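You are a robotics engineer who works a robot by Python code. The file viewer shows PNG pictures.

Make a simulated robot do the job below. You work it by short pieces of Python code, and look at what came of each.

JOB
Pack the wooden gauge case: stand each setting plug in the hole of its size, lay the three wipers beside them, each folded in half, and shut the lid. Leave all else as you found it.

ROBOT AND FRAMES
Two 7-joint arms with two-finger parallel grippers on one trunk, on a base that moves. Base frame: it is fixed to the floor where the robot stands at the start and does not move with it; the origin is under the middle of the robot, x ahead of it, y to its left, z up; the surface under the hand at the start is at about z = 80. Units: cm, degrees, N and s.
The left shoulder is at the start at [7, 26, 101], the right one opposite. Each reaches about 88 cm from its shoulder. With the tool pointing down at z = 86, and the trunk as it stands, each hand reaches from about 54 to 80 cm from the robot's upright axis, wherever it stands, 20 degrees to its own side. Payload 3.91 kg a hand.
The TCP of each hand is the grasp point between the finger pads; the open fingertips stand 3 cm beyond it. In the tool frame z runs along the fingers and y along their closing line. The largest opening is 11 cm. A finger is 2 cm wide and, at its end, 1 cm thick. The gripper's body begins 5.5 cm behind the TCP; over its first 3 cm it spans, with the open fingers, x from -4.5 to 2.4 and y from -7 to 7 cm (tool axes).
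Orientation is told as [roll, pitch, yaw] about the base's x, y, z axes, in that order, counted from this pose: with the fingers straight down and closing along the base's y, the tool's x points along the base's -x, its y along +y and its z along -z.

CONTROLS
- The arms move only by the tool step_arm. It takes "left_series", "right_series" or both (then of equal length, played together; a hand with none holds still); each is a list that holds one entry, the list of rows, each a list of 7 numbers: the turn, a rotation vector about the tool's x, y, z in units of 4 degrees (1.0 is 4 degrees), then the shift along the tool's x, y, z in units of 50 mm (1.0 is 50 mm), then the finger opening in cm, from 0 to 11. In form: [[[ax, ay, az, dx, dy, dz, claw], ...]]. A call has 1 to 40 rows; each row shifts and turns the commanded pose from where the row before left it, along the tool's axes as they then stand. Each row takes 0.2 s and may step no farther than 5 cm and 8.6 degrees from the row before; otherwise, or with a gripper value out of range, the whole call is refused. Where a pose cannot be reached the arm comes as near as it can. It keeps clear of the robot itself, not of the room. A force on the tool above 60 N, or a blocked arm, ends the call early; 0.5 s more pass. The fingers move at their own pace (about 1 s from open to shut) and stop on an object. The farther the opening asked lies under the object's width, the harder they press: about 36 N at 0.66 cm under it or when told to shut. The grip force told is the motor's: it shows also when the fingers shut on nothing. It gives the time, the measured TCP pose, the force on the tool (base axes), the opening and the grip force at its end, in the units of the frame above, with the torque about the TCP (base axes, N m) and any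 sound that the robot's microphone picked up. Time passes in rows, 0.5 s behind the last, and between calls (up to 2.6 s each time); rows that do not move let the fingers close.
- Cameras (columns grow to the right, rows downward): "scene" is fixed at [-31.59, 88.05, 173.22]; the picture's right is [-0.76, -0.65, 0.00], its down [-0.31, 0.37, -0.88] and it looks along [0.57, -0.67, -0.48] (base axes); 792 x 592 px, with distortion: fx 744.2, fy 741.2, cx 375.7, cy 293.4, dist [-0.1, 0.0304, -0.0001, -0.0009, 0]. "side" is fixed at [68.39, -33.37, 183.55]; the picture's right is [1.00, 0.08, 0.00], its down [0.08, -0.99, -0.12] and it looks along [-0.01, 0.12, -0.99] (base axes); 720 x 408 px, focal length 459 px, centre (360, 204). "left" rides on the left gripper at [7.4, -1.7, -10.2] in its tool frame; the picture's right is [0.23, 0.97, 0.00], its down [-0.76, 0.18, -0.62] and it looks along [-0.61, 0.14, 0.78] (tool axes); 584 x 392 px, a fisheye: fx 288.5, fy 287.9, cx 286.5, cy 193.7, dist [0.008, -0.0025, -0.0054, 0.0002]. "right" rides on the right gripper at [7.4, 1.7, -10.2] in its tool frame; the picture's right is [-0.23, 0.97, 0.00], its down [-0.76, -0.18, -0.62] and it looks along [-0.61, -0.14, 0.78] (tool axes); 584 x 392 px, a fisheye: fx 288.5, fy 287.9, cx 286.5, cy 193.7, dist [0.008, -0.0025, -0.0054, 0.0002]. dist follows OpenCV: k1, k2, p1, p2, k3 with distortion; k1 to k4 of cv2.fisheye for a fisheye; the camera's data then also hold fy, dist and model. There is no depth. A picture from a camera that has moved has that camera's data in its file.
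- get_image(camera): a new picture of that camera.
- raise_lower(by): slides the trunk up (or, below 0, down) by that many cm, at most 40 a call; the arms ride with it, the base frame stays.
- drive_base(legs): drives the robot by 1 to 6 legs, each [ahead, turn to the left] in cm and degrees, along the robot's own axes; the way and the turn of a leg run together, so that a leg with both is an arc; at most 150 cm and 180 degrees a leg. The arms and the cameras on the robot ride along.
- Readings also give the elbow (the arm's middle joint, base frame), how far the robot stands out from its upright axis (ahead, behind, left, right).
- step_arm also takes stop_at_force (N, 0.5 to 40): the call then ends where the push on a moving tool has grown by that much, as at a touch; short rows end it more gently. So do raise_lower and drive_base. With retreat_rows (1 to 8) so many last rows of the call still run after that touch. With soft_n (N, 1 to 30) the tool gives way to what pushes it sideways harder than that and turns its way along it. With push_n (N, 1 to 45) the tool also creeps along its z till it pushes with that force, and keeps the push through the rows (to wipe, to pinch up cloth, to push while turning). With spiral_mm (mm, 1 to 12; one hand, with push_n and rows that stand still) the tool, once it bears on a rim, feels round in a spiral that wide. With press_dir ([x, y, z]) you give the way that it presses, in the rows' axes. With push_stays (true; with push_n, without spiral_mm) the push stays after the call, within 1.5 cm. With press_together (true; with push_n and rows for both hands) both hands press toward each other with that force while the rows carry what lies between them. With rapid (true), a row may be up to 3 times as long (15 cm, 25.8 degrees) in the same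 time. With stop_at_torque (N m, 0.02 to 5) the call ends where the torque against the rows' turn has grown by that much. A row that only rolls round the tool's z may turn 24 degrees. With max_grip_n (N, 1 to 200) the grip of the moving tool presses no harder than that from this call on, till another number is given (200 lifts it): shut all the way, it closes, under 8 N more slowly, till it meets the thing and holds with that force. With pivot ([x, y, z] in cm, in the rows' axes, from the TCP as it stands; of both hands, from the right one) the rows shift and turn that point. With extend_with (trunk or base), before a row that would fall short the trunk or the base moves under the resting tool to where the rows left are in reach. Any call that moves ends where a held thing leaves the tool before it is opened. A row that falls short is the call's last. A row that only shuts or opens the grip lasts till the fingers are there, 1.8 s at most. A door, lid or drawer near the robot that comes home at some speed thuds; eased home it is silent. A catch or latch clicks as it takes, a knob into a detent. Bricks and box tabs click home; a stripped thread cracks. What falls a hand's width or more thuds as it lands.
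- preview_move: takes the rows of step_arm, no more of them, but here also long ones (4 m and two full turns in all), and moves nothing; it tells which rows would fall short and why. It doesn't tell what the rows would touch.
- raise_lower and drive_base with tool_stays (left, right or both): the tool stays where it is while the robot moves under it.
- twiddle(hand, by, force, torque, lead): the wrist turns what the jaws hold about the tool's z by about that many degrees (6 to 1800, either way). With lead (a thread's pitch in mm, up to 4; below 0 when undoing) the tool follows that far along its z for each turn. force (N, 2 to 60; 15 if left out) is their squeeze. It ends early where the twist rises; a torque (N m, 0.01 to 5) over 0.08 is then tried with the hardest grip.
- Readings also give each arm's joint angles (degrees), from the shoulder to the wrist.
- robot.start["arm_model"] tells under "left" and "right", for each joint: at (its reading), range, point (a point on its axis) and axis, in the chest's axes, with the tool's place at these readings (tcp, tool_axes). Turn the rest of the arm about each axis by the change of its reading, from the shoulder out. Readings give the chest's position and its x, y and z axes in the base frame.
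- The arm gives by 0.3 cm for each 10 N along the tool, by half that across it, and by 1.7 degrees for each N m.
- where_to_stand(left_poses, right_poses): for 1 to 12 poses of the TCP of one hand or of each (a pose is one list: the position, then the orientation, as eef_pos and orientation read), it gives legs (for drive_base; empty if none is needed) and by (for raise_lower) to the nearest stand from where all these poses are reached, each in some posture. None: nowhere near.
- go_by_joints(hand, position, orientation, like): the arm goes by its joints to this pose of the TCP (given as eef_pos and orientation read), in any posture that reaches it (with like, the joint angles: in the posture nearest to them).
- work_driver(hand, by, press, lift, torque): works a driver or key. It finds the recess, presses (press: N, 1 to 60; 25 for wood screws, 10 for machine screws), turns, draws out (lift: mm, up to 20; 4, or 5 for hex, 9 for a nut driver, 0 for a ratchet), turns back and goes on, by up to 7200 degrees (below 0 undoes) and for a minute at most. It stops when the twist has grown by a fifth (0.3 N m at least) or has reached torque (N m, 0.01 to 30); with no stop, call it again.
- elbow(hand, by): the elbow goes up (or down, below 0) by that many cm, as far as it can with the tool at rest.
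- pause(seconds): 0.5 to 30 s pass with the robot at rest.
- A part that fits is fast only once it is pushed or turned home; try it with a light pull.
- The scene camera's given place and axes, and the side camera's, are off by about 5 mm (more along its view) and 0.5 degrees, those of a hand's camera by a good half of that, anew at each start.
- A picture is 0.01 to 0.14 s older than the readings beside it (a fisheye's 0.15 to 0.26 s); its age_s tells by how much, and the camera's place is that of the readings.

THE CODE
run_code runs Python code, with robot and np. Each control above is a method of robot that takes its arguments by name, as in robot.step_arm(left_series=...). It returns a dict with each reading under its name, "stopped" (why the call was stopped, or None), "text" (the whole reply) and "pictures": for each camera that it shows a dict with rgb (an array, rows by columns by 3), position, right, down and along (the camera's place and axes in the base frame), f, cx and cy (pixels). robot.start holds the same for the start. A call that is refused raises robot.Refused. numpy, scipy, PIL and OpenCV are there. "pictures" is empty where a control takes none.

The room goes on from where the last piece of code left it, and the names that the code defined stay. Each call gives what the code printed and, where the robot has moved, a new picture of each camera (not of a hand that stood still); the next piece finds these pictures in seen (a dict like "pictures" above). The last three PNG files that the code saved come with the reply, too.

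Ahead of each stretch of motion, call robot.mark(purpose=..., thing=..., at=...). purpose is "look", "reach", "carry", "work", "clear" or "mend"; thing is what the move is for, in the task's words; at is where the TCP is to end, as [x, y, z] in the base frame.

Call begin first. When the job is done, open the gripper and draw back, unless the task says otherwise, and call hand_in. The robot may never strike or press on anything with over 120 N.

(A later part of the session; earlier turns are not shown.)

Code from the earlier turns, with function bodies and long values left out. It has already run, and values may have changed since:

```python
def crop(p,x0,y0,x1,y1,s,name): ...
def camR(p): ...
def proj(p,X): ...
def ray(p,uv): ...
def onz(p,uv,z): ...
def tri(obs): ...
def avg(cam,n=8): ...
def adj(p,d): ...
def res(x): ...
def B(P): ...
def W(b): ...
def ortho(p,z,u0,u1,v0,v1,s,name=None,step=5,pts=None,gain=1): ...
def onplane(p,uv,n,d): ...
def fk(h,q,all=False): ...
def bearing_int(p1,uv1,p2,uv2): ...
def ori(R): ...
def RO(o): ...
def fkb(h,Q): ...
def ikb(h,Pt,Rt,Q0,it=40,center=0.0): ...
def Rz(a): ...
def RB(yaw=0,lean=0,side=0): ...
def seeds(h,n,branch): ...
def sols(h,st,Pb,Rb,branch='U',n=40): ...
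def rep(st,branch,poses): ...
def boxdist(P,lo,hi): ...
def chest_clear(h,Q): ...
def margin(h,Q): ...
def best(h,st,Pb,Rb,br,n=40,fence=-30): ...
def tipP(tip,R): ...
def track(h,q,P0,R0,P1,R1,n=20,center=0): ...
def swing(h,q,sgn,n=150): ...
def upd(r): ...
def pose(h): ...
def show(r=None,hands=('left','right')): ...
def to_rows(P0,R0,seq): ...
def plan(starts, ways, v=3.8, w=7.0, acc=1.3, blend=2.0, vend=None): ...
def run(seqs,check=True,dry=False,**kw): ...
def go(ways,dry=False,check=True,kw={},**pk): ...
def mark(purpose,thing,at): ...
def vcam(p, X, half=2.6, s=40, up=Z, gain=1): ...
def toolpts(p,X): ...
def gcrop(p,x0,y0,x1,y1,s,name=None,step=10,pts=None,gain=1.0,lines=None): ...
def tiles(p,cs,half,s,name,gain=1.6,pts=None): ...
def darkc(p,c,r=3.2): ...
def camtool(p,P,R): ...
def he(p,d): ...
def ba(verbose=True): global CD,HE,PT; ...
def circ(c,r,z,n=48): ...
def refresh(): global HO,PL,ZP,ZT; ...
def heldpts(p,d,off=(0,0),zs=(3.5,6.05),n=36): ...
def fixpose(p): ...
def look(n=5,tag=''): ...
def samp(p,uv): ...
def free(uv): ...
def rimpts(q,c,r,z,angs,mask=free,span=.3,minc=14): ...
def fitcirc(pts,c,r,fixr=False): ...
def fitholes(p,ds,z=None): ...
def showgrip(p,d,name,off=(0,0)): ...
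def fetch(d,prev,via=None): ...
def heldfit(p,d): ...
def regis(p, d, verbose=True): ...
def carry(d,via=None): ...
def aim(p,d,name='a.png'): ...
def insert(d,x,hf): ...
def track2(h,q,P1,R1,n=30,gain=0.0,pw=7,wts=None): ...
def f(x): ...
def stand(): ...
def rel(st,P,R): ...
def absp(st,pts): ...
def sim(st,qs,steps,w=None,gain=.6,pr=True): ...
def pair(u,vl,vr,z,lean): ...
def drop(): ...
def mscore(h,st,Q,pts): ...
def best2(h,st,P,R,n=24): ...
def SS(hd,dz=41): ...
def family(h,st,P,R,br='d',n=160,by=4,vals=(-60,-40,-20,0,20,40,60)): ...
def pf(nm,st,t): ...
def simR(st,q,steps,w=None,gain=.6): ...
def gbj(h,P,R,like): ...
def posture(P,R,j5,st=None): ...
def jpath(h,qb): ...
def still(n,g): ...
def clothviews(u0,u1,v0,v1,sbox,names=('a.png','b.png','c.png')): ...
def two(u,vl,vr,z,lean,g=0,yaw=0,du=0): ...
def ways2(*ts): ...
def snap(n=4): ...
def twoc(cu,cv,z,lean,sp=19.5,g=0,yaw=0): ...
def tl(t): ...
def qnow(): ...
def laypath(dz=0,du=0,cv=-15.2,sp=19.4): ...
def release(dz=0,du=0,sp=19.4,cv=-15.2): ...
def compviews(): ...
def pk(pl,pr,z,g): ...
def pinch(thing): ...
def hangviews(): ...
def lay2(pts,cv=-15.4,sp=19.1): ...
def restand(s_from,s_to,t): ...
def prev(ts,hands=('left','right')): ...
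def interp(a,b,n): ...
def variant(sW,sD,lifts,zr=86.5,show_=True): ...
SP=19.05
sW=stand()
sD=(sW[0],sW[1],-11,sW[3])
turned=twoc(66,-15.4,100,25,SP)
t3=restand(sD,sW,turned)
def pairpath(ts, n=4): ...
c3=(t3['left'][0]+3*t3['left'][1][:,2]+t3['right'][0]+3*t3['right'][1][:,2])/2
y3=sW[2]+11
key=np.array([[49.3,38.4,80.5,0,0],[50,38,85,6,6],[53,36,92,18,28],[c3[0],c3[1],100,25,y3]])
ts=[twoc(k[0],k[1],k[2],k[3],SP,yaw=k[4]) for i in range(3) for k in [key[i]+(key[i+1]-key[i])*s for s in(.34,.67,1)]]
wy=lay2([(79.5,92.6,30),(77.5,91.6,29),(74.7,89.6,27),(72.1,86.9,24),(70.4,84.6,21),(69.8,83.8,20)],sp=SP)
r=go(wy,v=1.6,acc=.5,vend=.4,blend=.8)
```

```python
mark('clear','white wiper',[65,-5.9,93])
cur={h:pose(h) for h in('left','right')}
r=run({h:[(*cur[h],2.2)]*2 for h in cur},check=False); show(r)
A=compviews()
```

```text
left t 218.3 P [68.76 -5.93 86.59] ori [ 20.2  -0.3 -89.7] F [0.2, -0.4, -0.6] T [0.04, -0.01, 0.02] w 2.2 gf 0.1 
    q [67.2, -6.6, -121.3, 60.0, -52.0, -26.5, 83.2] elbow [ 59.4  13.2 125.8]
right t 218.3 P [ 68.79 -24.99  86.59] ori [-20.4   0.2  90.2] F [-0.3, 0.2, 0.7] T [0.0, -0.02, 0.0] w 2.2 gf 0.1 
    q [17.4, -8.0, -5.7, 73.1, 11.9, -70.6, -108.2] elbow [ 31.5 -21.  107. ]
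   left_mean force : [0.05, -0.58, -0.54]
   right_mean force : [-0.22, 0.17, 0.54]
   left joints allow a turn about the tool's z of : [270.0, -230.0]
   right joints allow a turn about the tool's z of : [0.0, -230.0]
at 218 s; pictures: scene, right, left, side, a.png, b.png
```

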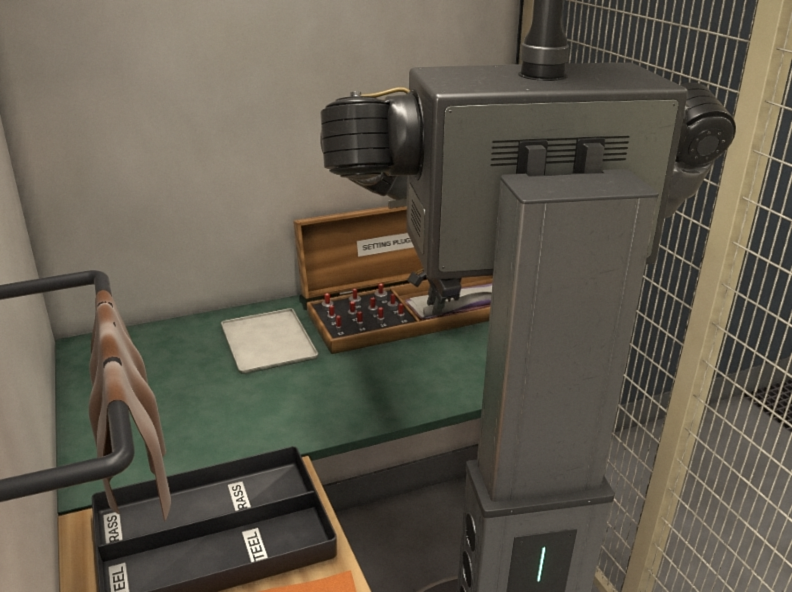

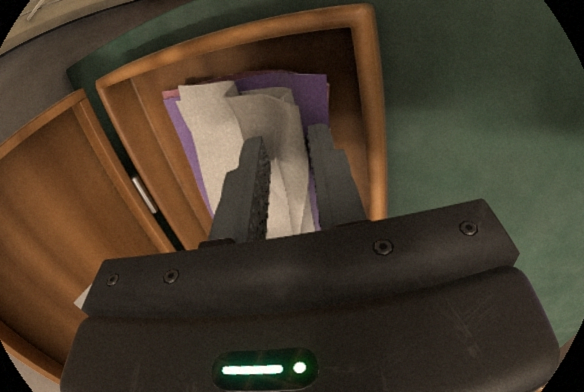

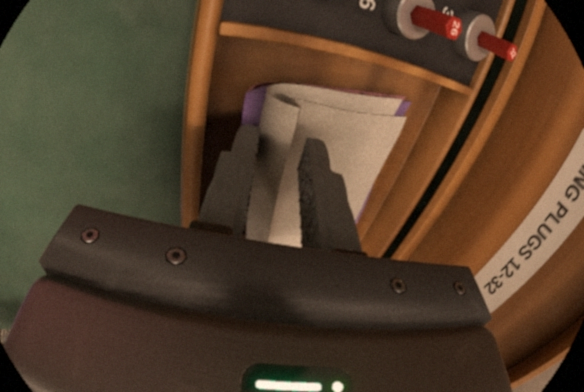

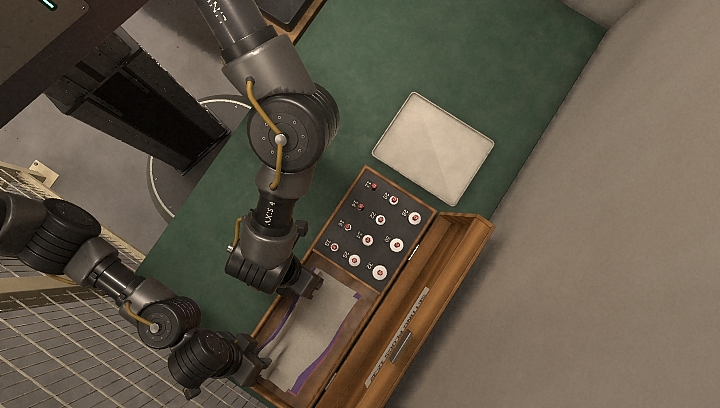

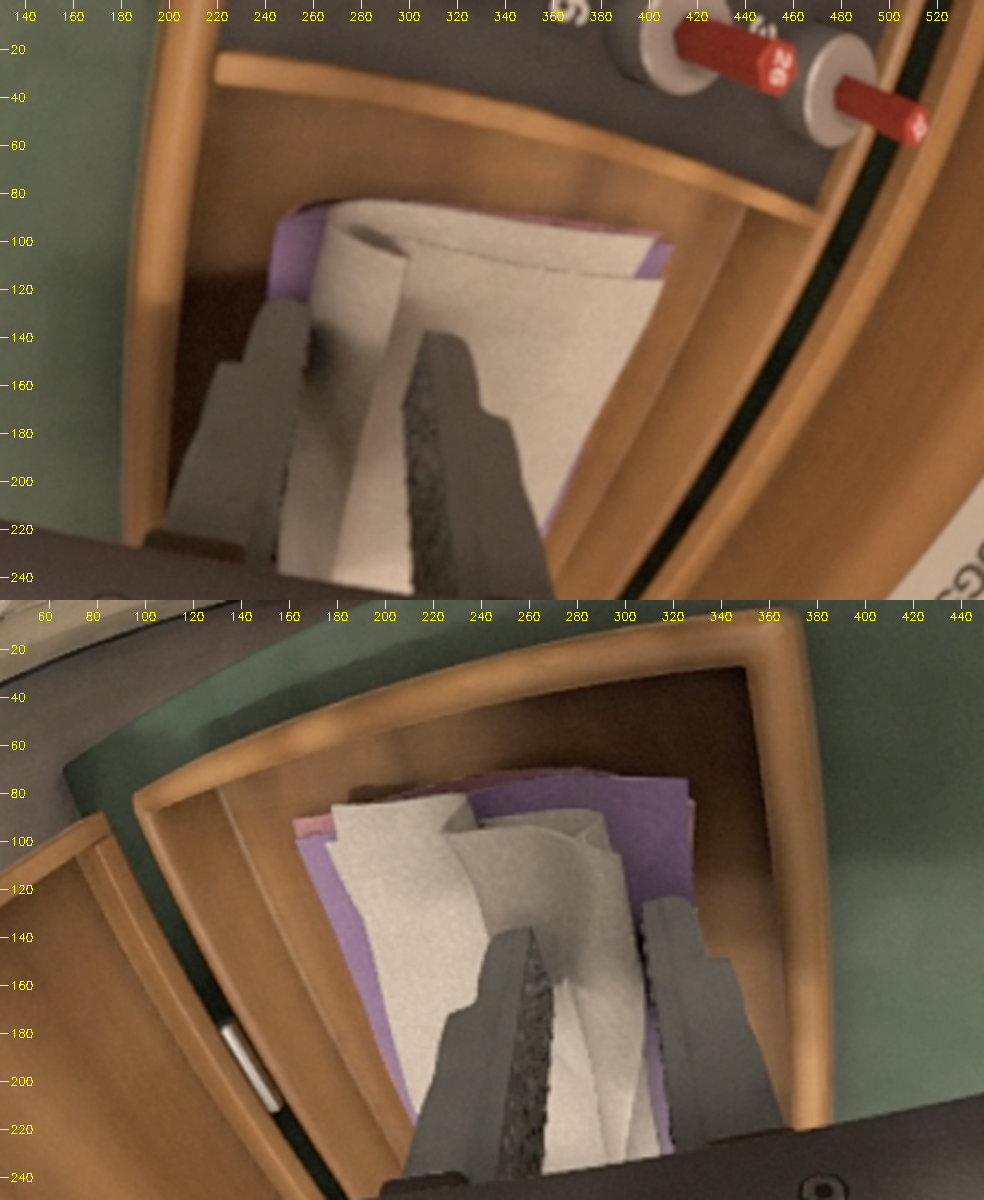

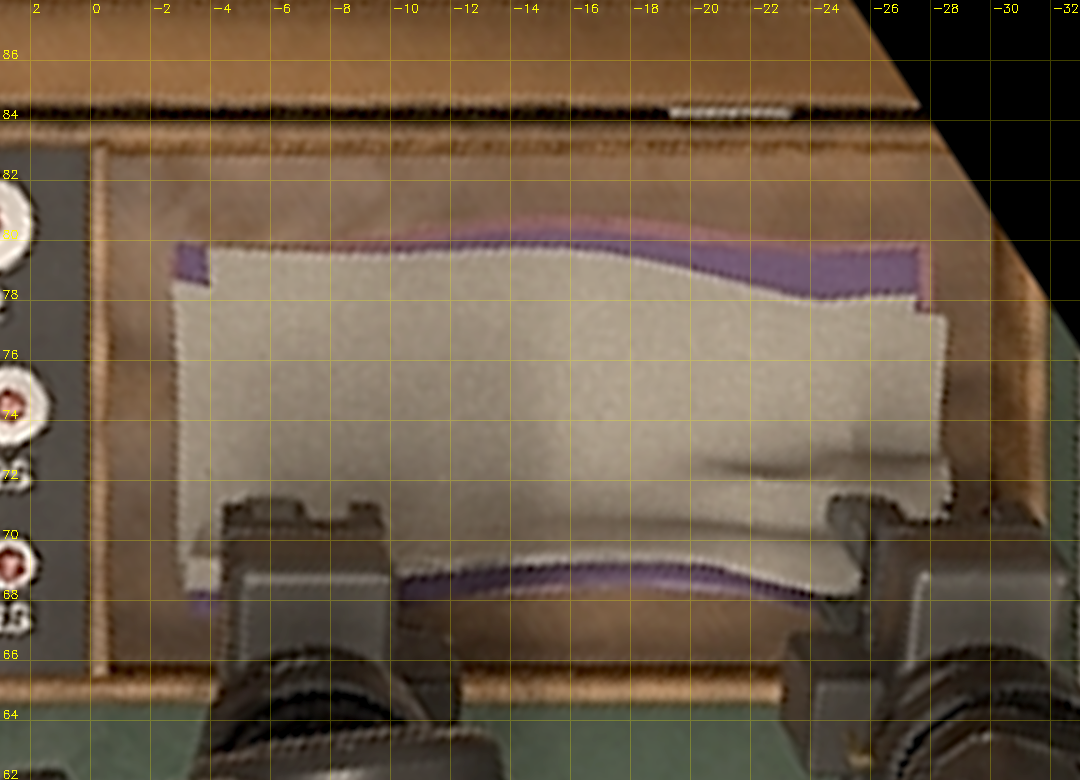

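```python
r=go(ways2(twoc(68.4,-15.4,87.6,20,SP,g=2.2),twoc(67,-15.4,90,20,SP,g=2.2)),v=2,acc=.6,blend=1); show(r)
A=compviews(); gcrop(A['scene'],395,275,500,330,10,'c.png',gain=1.3)
```

```text
left t 220.1 P [65.93 -5.92 92.84] ori [ 19.8  -0.1 -90.3] F [0.1, -0.3, -0.2] T [0.03, 0.01, 0.01] w 2.2 gf 0.0 
    q [73.4, -4.0, -116.5, 76.7, -63.3, -30.2, 95.0] elbow [ 61.5  14.3 129.7]
right t 220.1 P [ 65.99 -24.98  92.83] ori [-19.9   0.   90.2] F [0.2, -0.1, 0.0] T [0.01, 0.02, 0.01] w 2.2 gf 0.0 
    q [14.0, -4.7, -11.0, 90.2, 14.7, -84.7, -106.3] elbow [ 29.1 -22.3 105.9]
   left joints allow a turn about the tool's z of : [280.0, -260.0]
   right joints allow a turn about the tool's z of : [60.0, -230.0]
at 220 s; pictures: scene, right, left, side, a.png, b.png, c.png
```

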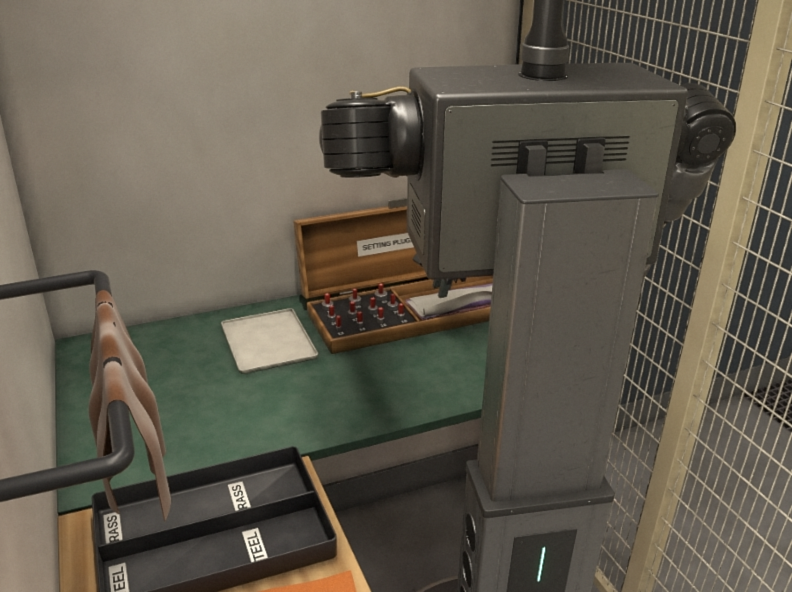

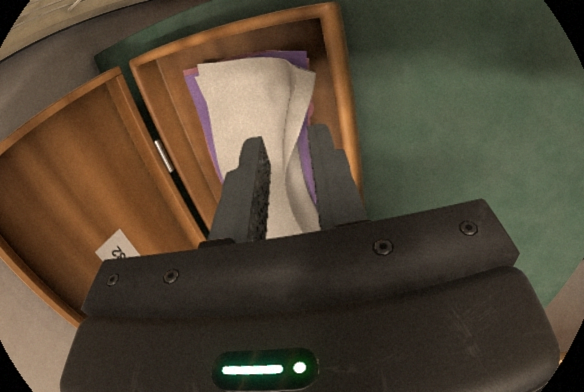

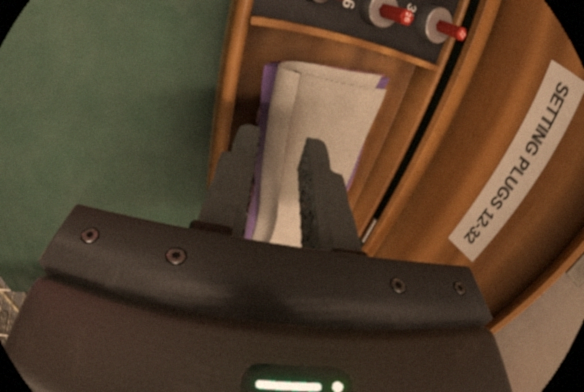

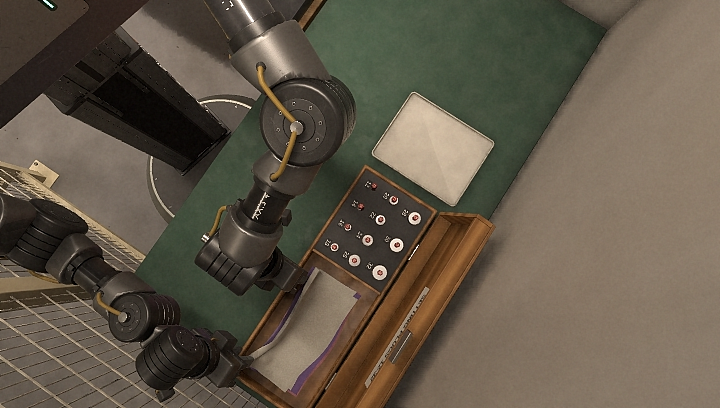

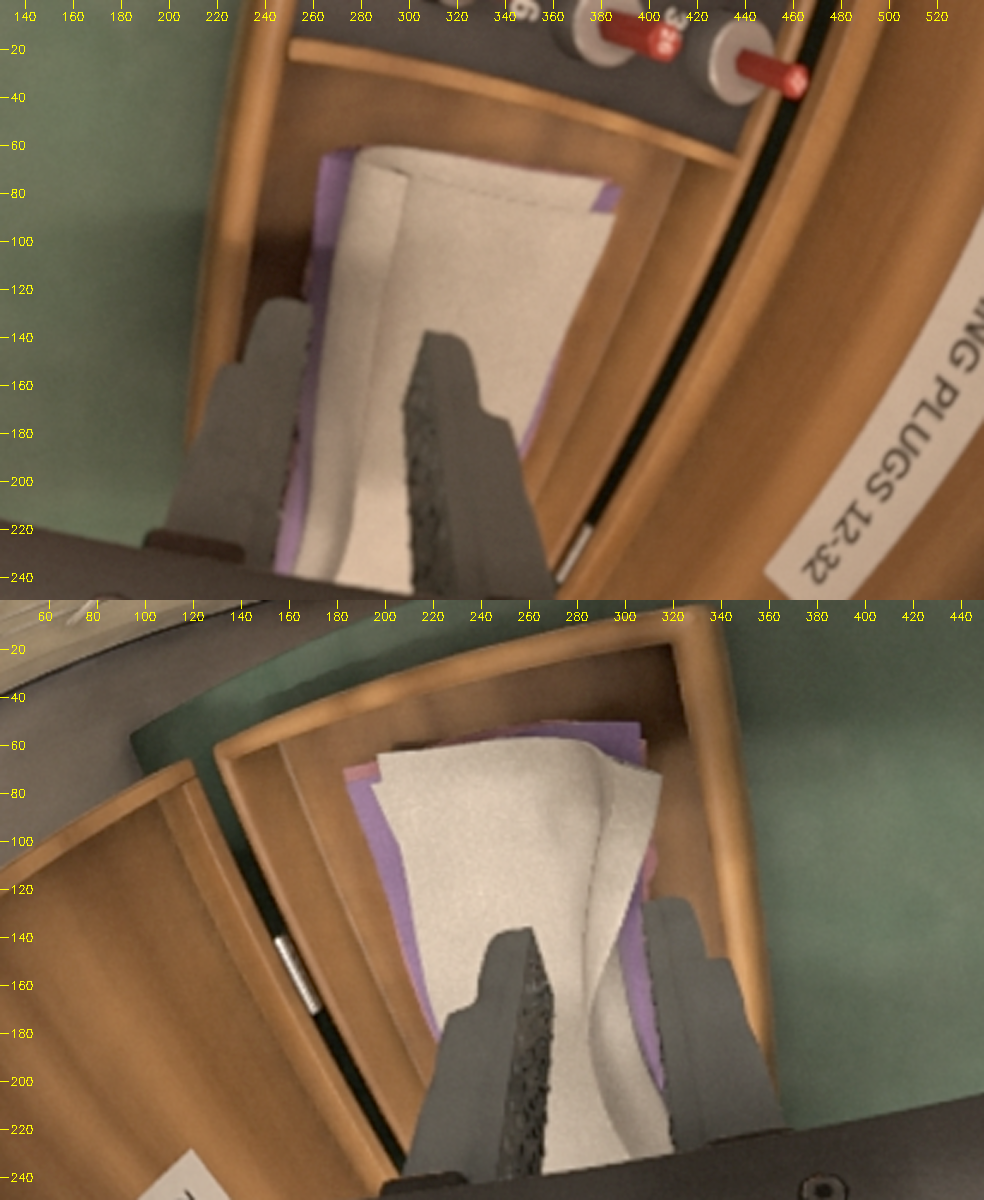

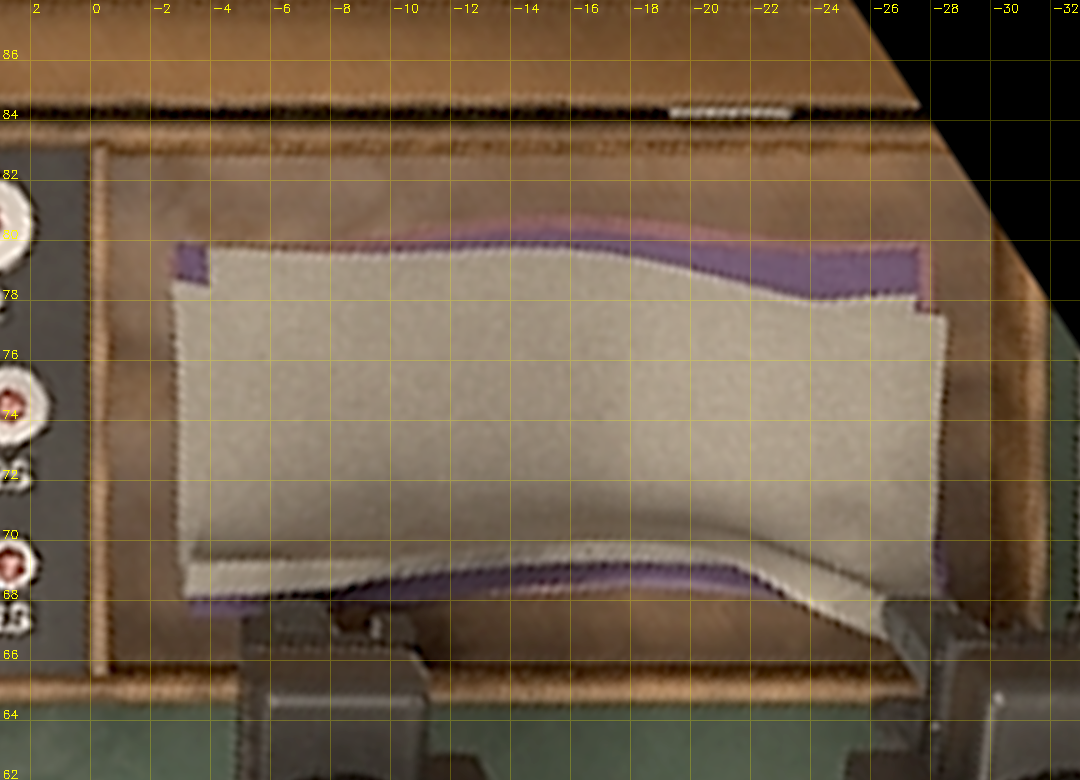

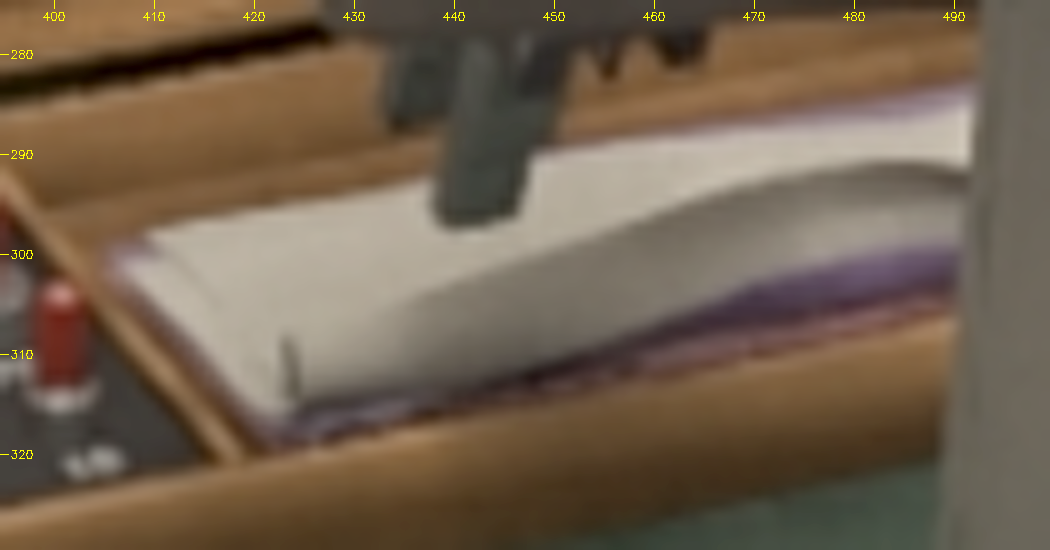

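```python
S=snap()
from PIL import Image
for c in ['scene','side','left','right']:
    print(c, S[c]['rgb'].shape)
Image.fromarray(np.clip(S['scene']['rgb'],0,255).astype(np.uint8)).resize((1584,1184),Image.LANCZOS).save('s.png')
Image.fromarray(np.clip(S['left']['rgb'],0,255).astype(np.uint8)).resize((1168,784),Image.LANCZOS).save('l.png')
Image.fromarray(np.clip(S['side']['rgb'],0,255).astype(np.uint8)).resize((1440,816),Image.LANCZOS).save('d.png')
```

```text
scene (592, 792, 3)
side (408, 720, 3)
left (392, 584, 3)
right (392, 584, 3)
at 220 s; pictures: s.png, l.png, d.png
```

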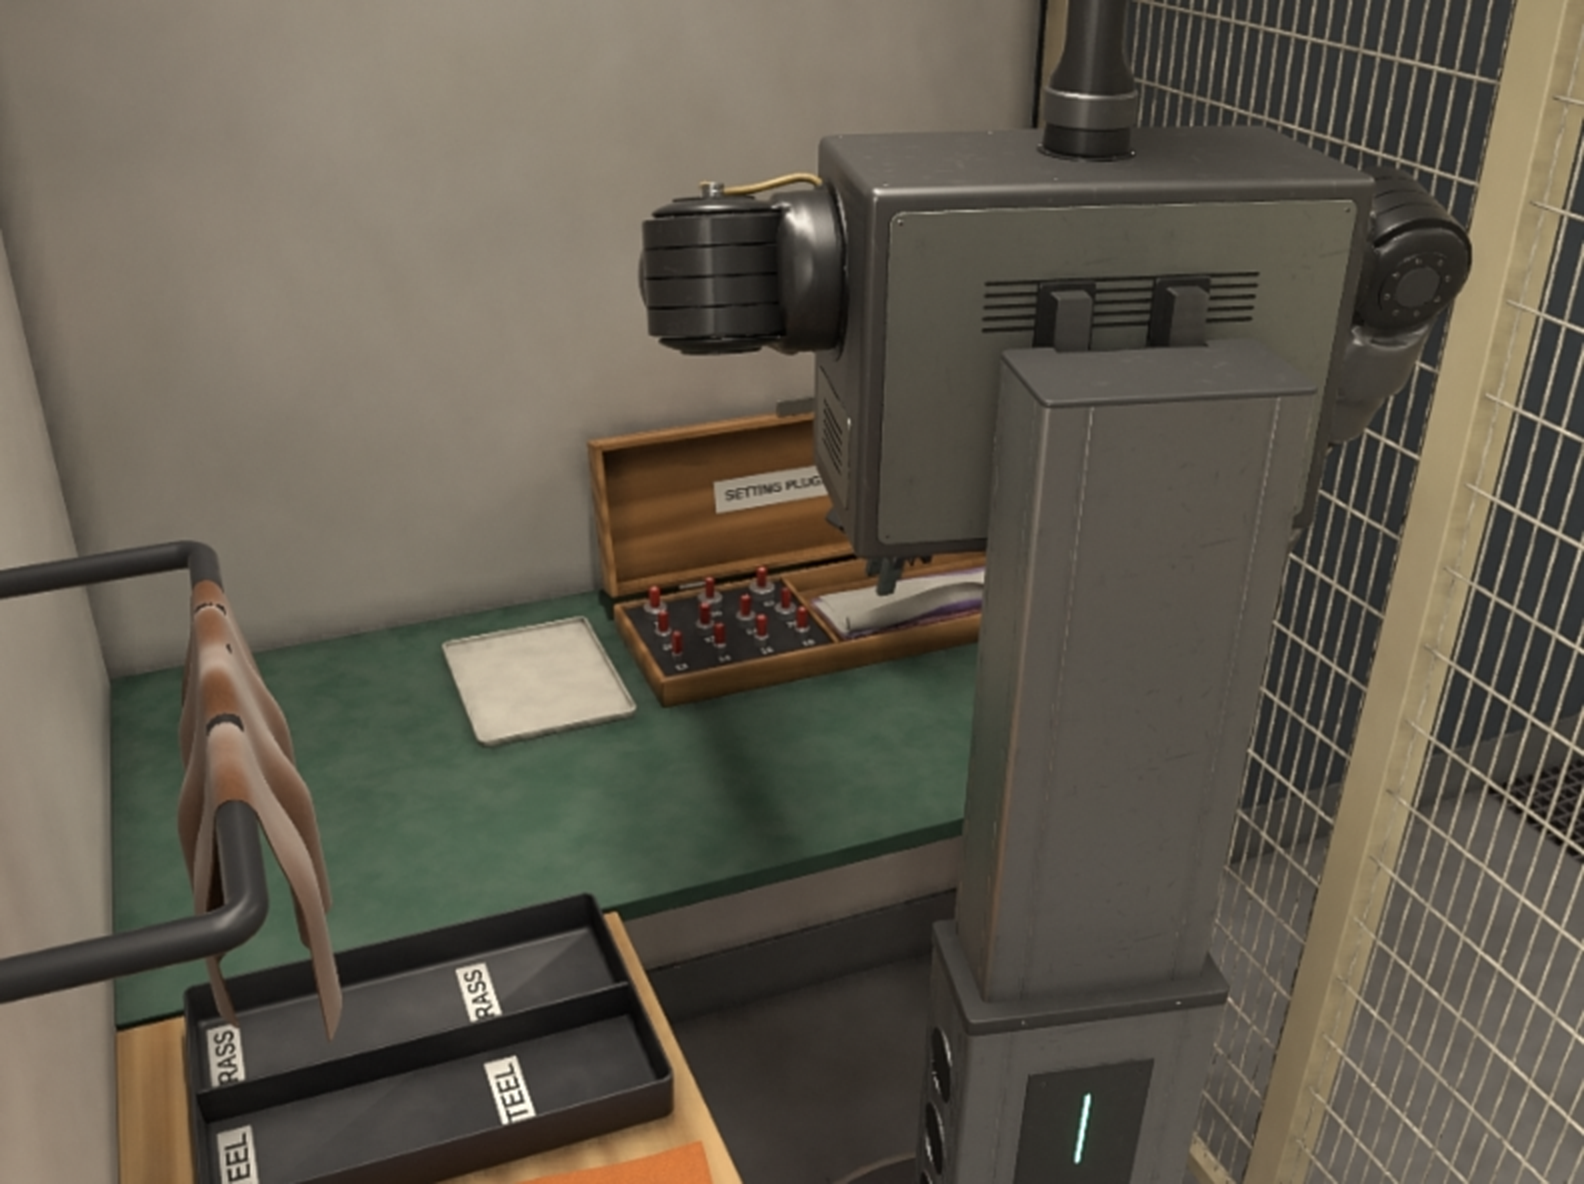

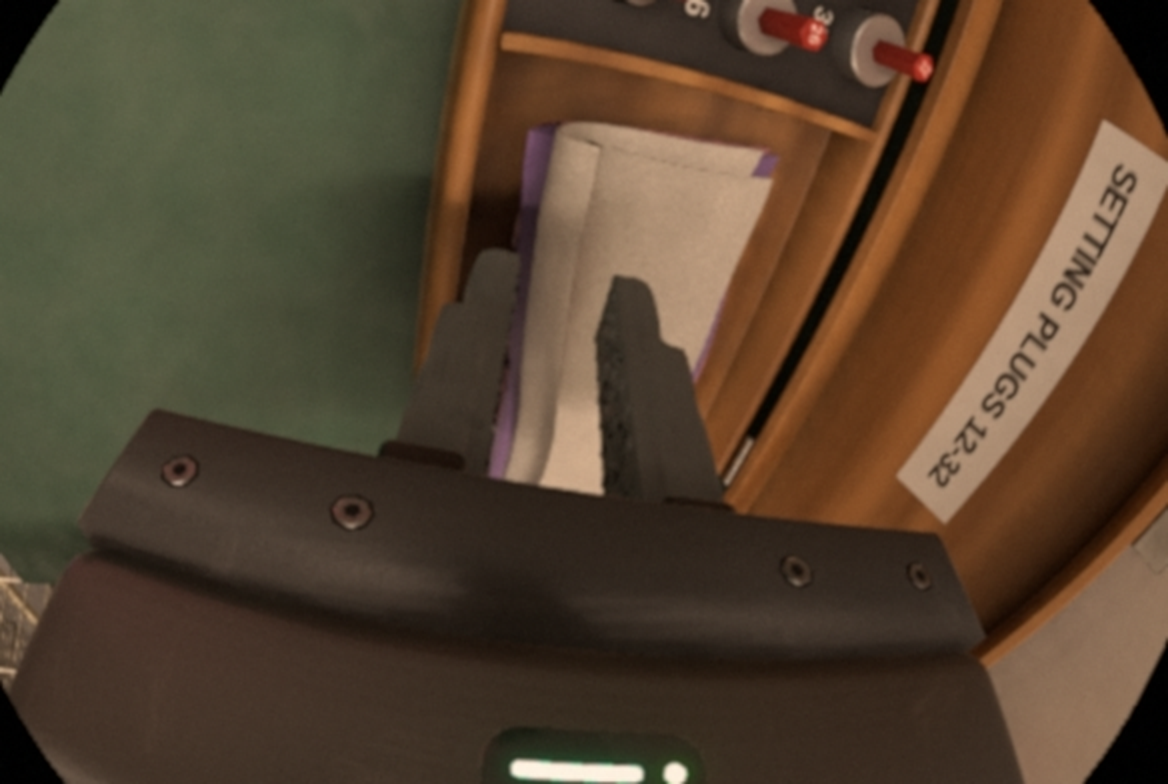

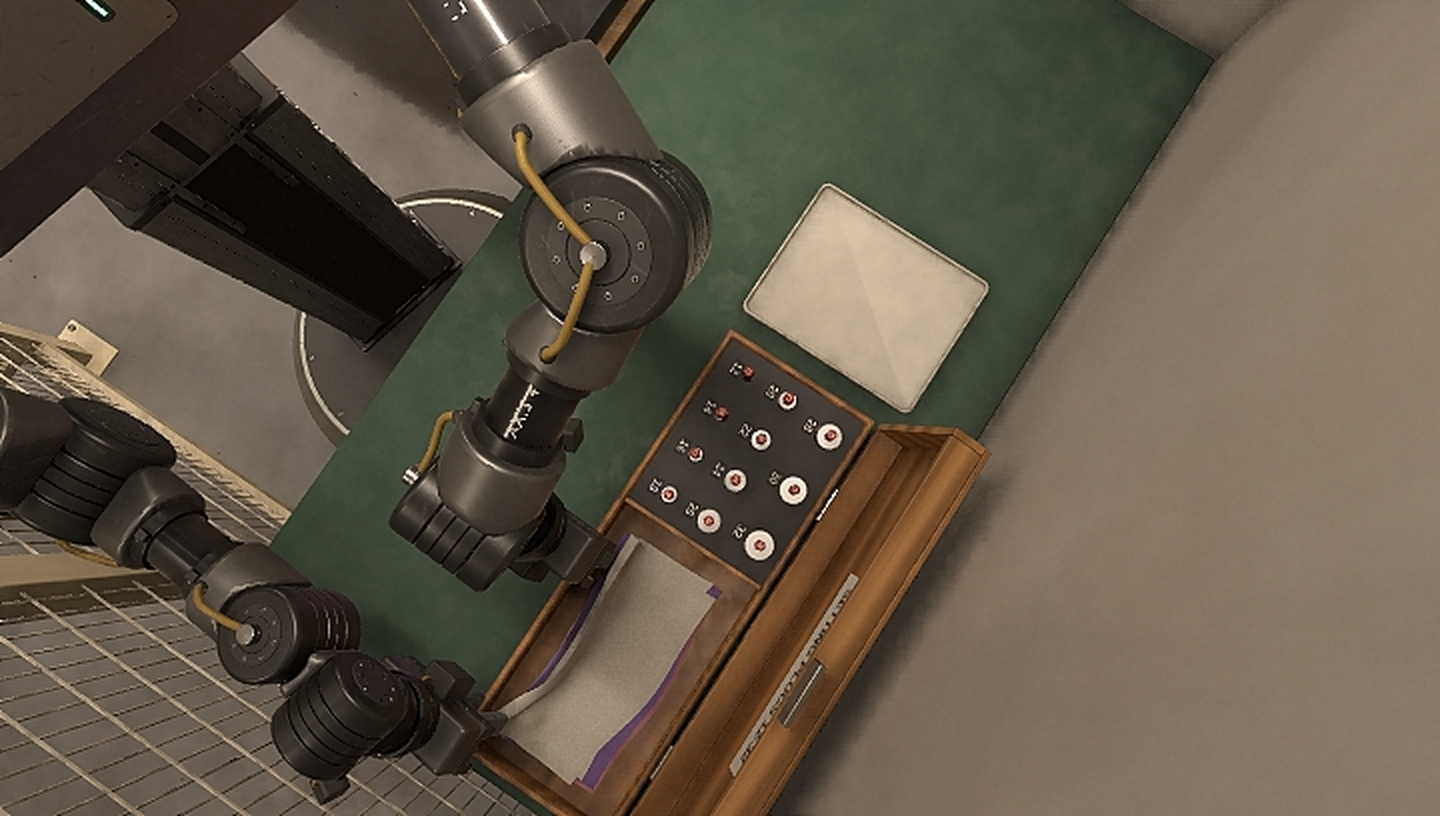

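```python
S={c:(S[c]) for c in S}
gcrop(S['scene'],370,185,510,345,7,'a.png',10)
gcrop(S['side'],220,240,440,408,5,'b.png',10)
Image.fromarray(np.clip(S['right']['rgb'],0,255).astype(np.uint8)).resize((1168,784),Image.LANCZOS).save('c.png')
```

```text
at 220 s; pictures: a.png, b.png, c.png
```

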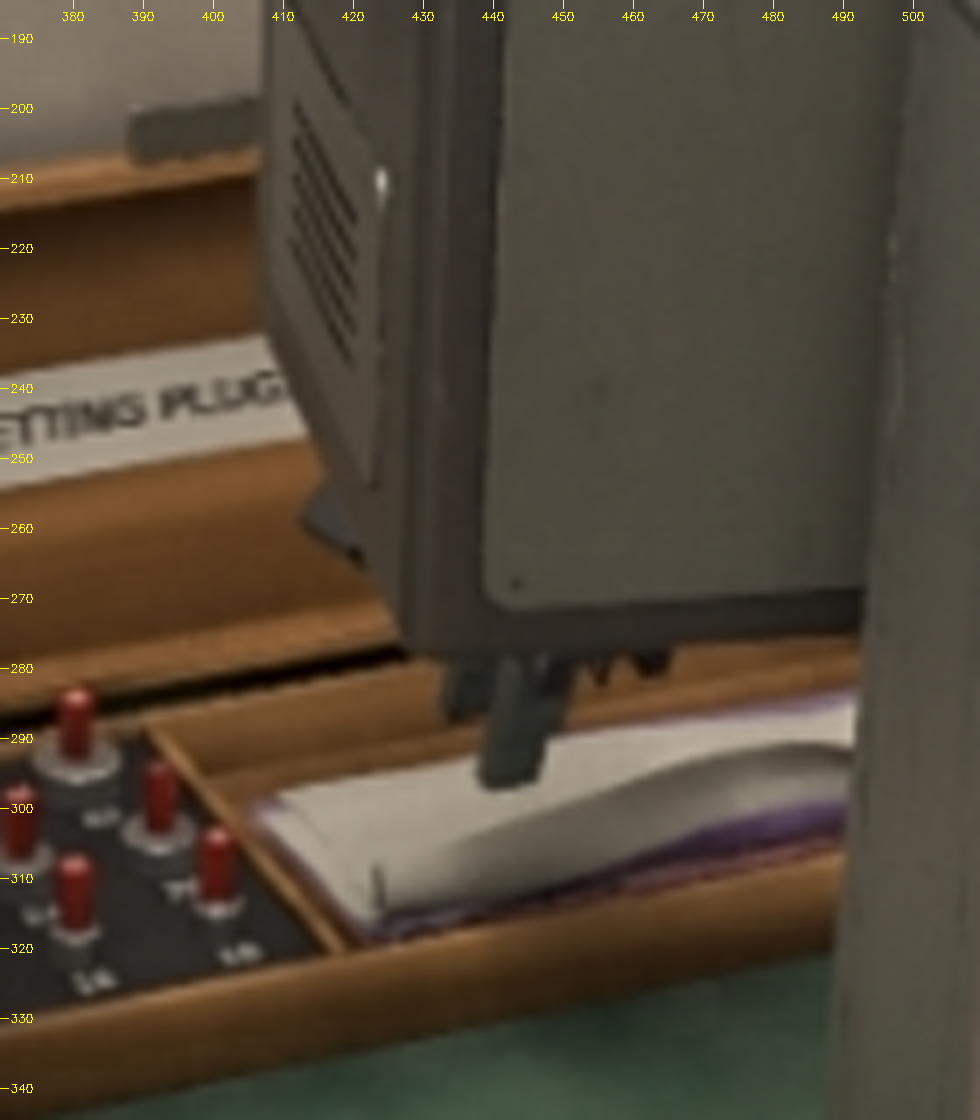

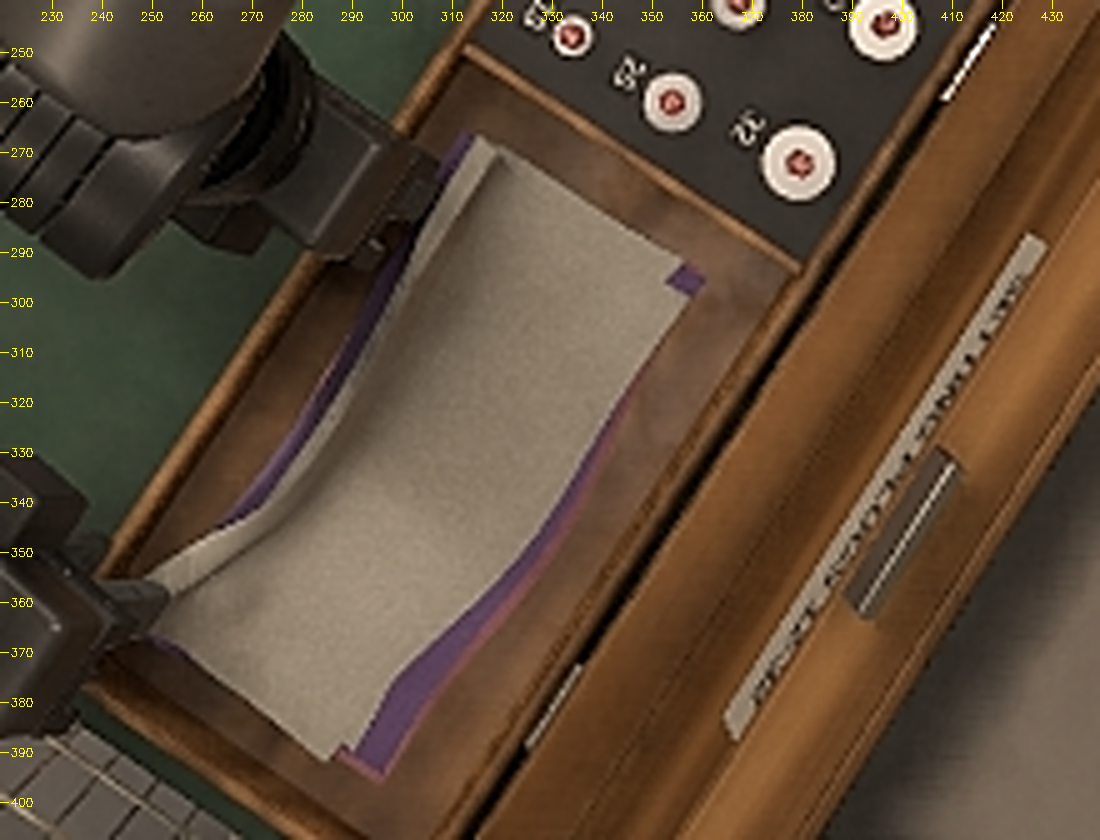

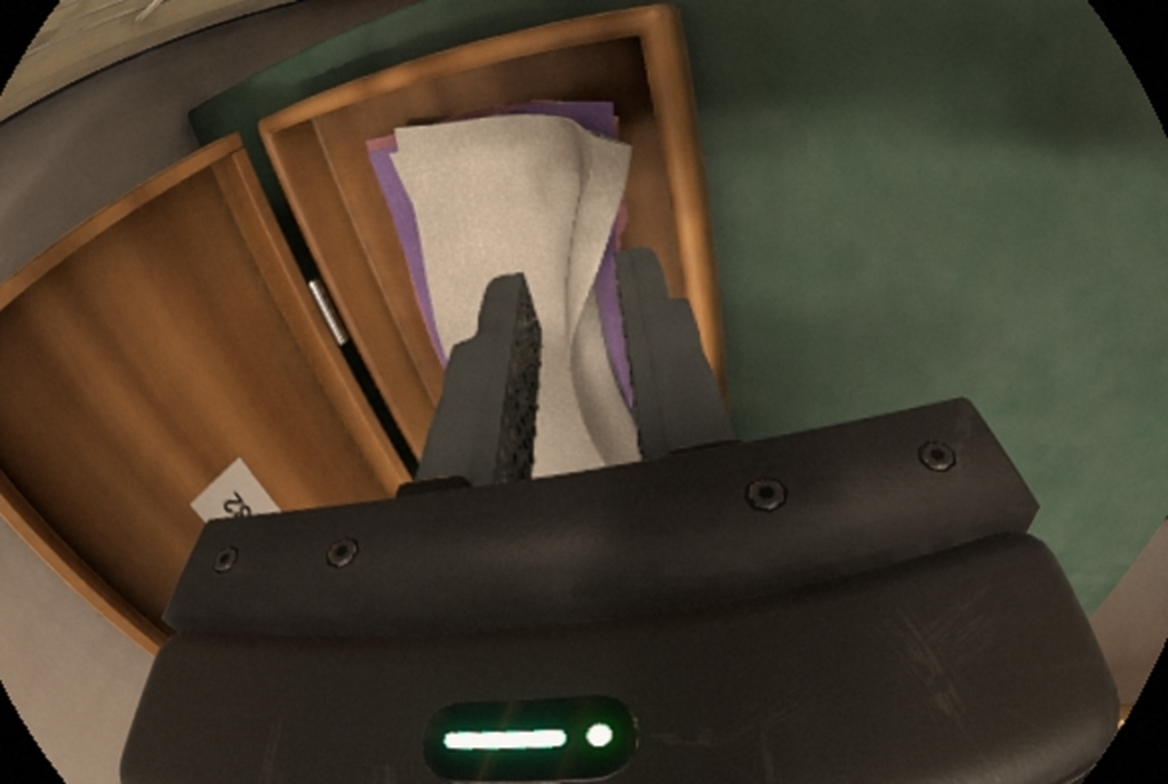

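```python
A={c:avg(c,8) for c in ['scene','side','left','right']}
S=snap()
for c in S: S[c]=dict(S[c]); S[c]['rgb']=np.clip(A[c]['rgb'],0,255).astype(np.uint8)
gcrop(S['side'],375,315,430,375,16,'a.png',5,gain=1.2)
gcrop(S['scene'],375,190,415,220,24,'b.png',5,gain=1.2)
gcrop(S['left'],520,230,584,310,12,'c.png',5,gain=1.2)
for c in S: print(c,B(np.array(S[c]['position'])).round(1))
m=robot.start['arm_model']['left']
print([j['range'] for j in m['joints']] if 'joints' in m else m)
```

```text
left [ 61.3   1.6 102.1]
right [ 60.6 -32.2 102.2]
scene [-69.3  62.3 173. ]
side [ 75.8   2.9 183.2]
{'at': [136.59, -1.21, -146.69, 53.76, -83.64, 68.46, 123.05], 'range': [[-66.0, 170.0], [-23.0, 147.0], [-147.0, 147.0], [2.0, 144.0], [-84.0, 84.0], [-115.0, 115.0], [-172.0, 172.0]], 'point': [[6.98, 18.79, 0.01], [6.98, 26.02, 0.01], [14.78, 25.78, 8.25], [34.83, 23.52, 25.69], [56.09, 13.91, 27.63], [60.03, 19.95, 24.79], [60.03, 19.95, 19.29]], 'axis': [[0.0, -1.0, 0.0001], [-0.7265, 0.0, 0.6871], [-0.687, 0.0211, -0.7264], [0.4112, 0.8355, -0.3646], [-0.1998, -0.3076, -0.9303], [-0.8384, 0.5451, -0.0002], [-0.0004, -0.0003, 1.0]], 'slides': [False, False, False, False, False, False, False], 'tcp': [60.03, 19.96, 5.79], 'tool_axes': [[-1.0, -0.0004, -0.0004], [-0.0004, 1.0, 0.0003], [0.0004, 0.0003, -1.0]], 'P': array([[ 6.98, 18.79,  0.01],
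       [ 6.98, 26.02,  0.01],
       [14.78, 25.78,  8.25],
       [34.83, 23.52, 25.69],
       [56.09, 13.91, 27.63],
       [60.03, 19.95, 24.79],
       [60.03, 19.95, 19.29]]), 'A': array([[ 0.   , -1.   ,  0.   ],
       [-0.727,  0.   ,  0.687],
       [-0.687,  0.021, -0.726],
       [ 0.411,  0.835, -0.365],
       [-0.2  , -0.308, -0.93 ],
       [-0.838,  0.545, -0.   ],
       [-0.   , -0.   ,  1.   ]]), 'K': array([[[ 0.   , -0.   , -1.   ],
        [ 0.   ,  0.   , -0.   ],
        [ 1.   ,  0.   ,  0.   ]],

       [[ 0.   , -0.687,  0.   ],
        [ 0.687,  0.   ,  0.727],
        [-0.   , -0.727,  0.   ]],

       [[ 0.   ,  0.726,  0.021],
        [-0.726,  0.   ,  0.687],
        [-0.021, -0.687,  0.   ]],

       [[ 0.   ,  0.365,  0.835],
        [-0.365,  0.   , -0.411],
        [-0.835,  0.411,  0.   ]],

       [[ 0.   ,  0.93 , -0.308],
        [-0.93 ,  0.   ,  0.2  ],
        [ 0.308, -0.2  ,  0.   ]],

       [[ 0.   ,  0.   ,  0.545],
        [-0.   ,  0.   ,  0.838],
        [-0.545, -0.838,  0.   ]],

       [[ 0.   , -1.   , -0.   ],
        [ 1.   ,  0.   ,  0.   ],
        [ 0.   , -0.   ,  0.   ]]]), 'KK': array([[[-1.   ,  0.   ,  0.   ],
        [ 0.   , -0.   , -0.   ],
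        [ 0.   , -0.   , -1.   ]],

       [[-0.472,  0.   , -0.499],
        [ 0.   , -1.   ,  0.   ],
        [-0.499,  0.   , -0.528]],

       [[-0.528, -0.014,  0.499],
        [-0.014, -1.   , -0.015],
        [ 0.499, -0.015, -0.472]],

       [[-0.831,  0.344, -0.15 ],
        [ 0.344, -0.302, -0.305],
        [-0.15 , -0.305, -0.867]],

       [[-0.96 ,  0.061,  0.186],
        [ 0.061, -0.905,  0.286],
        [ 0.186,  0.286, -0.135]],

       [[-0.297, -0.457,  0.   ],
        [-0.457, -0.703, -0.   ],
        [ 0.   , -0.   , -1.   ]],

       [[-1.   ,  0.   , -0.   ],
        [ 0.   , -1.   , -0.   ],
        [-0.   , -0.   , -0.   ]]]), 'lo': array([ -66.,  -23., -147.,    2.,  -84., -115., -172.]), 'hi': array([170., 147., 147., 144.,  84., 115., 172.]), 'T': array([[-1., -0.,  0.],
       [-0.,  1.,  0.],
       [-0.,  0., -1.]]), 't': array([60.03, 19.96,  5.79]), 'q0': array([ 136.59,   -1.21, -146.69,   53.76,  -83.64,   68.46,  123.05])}
at 220 s; pictures: a.png, b.png, c.png
```

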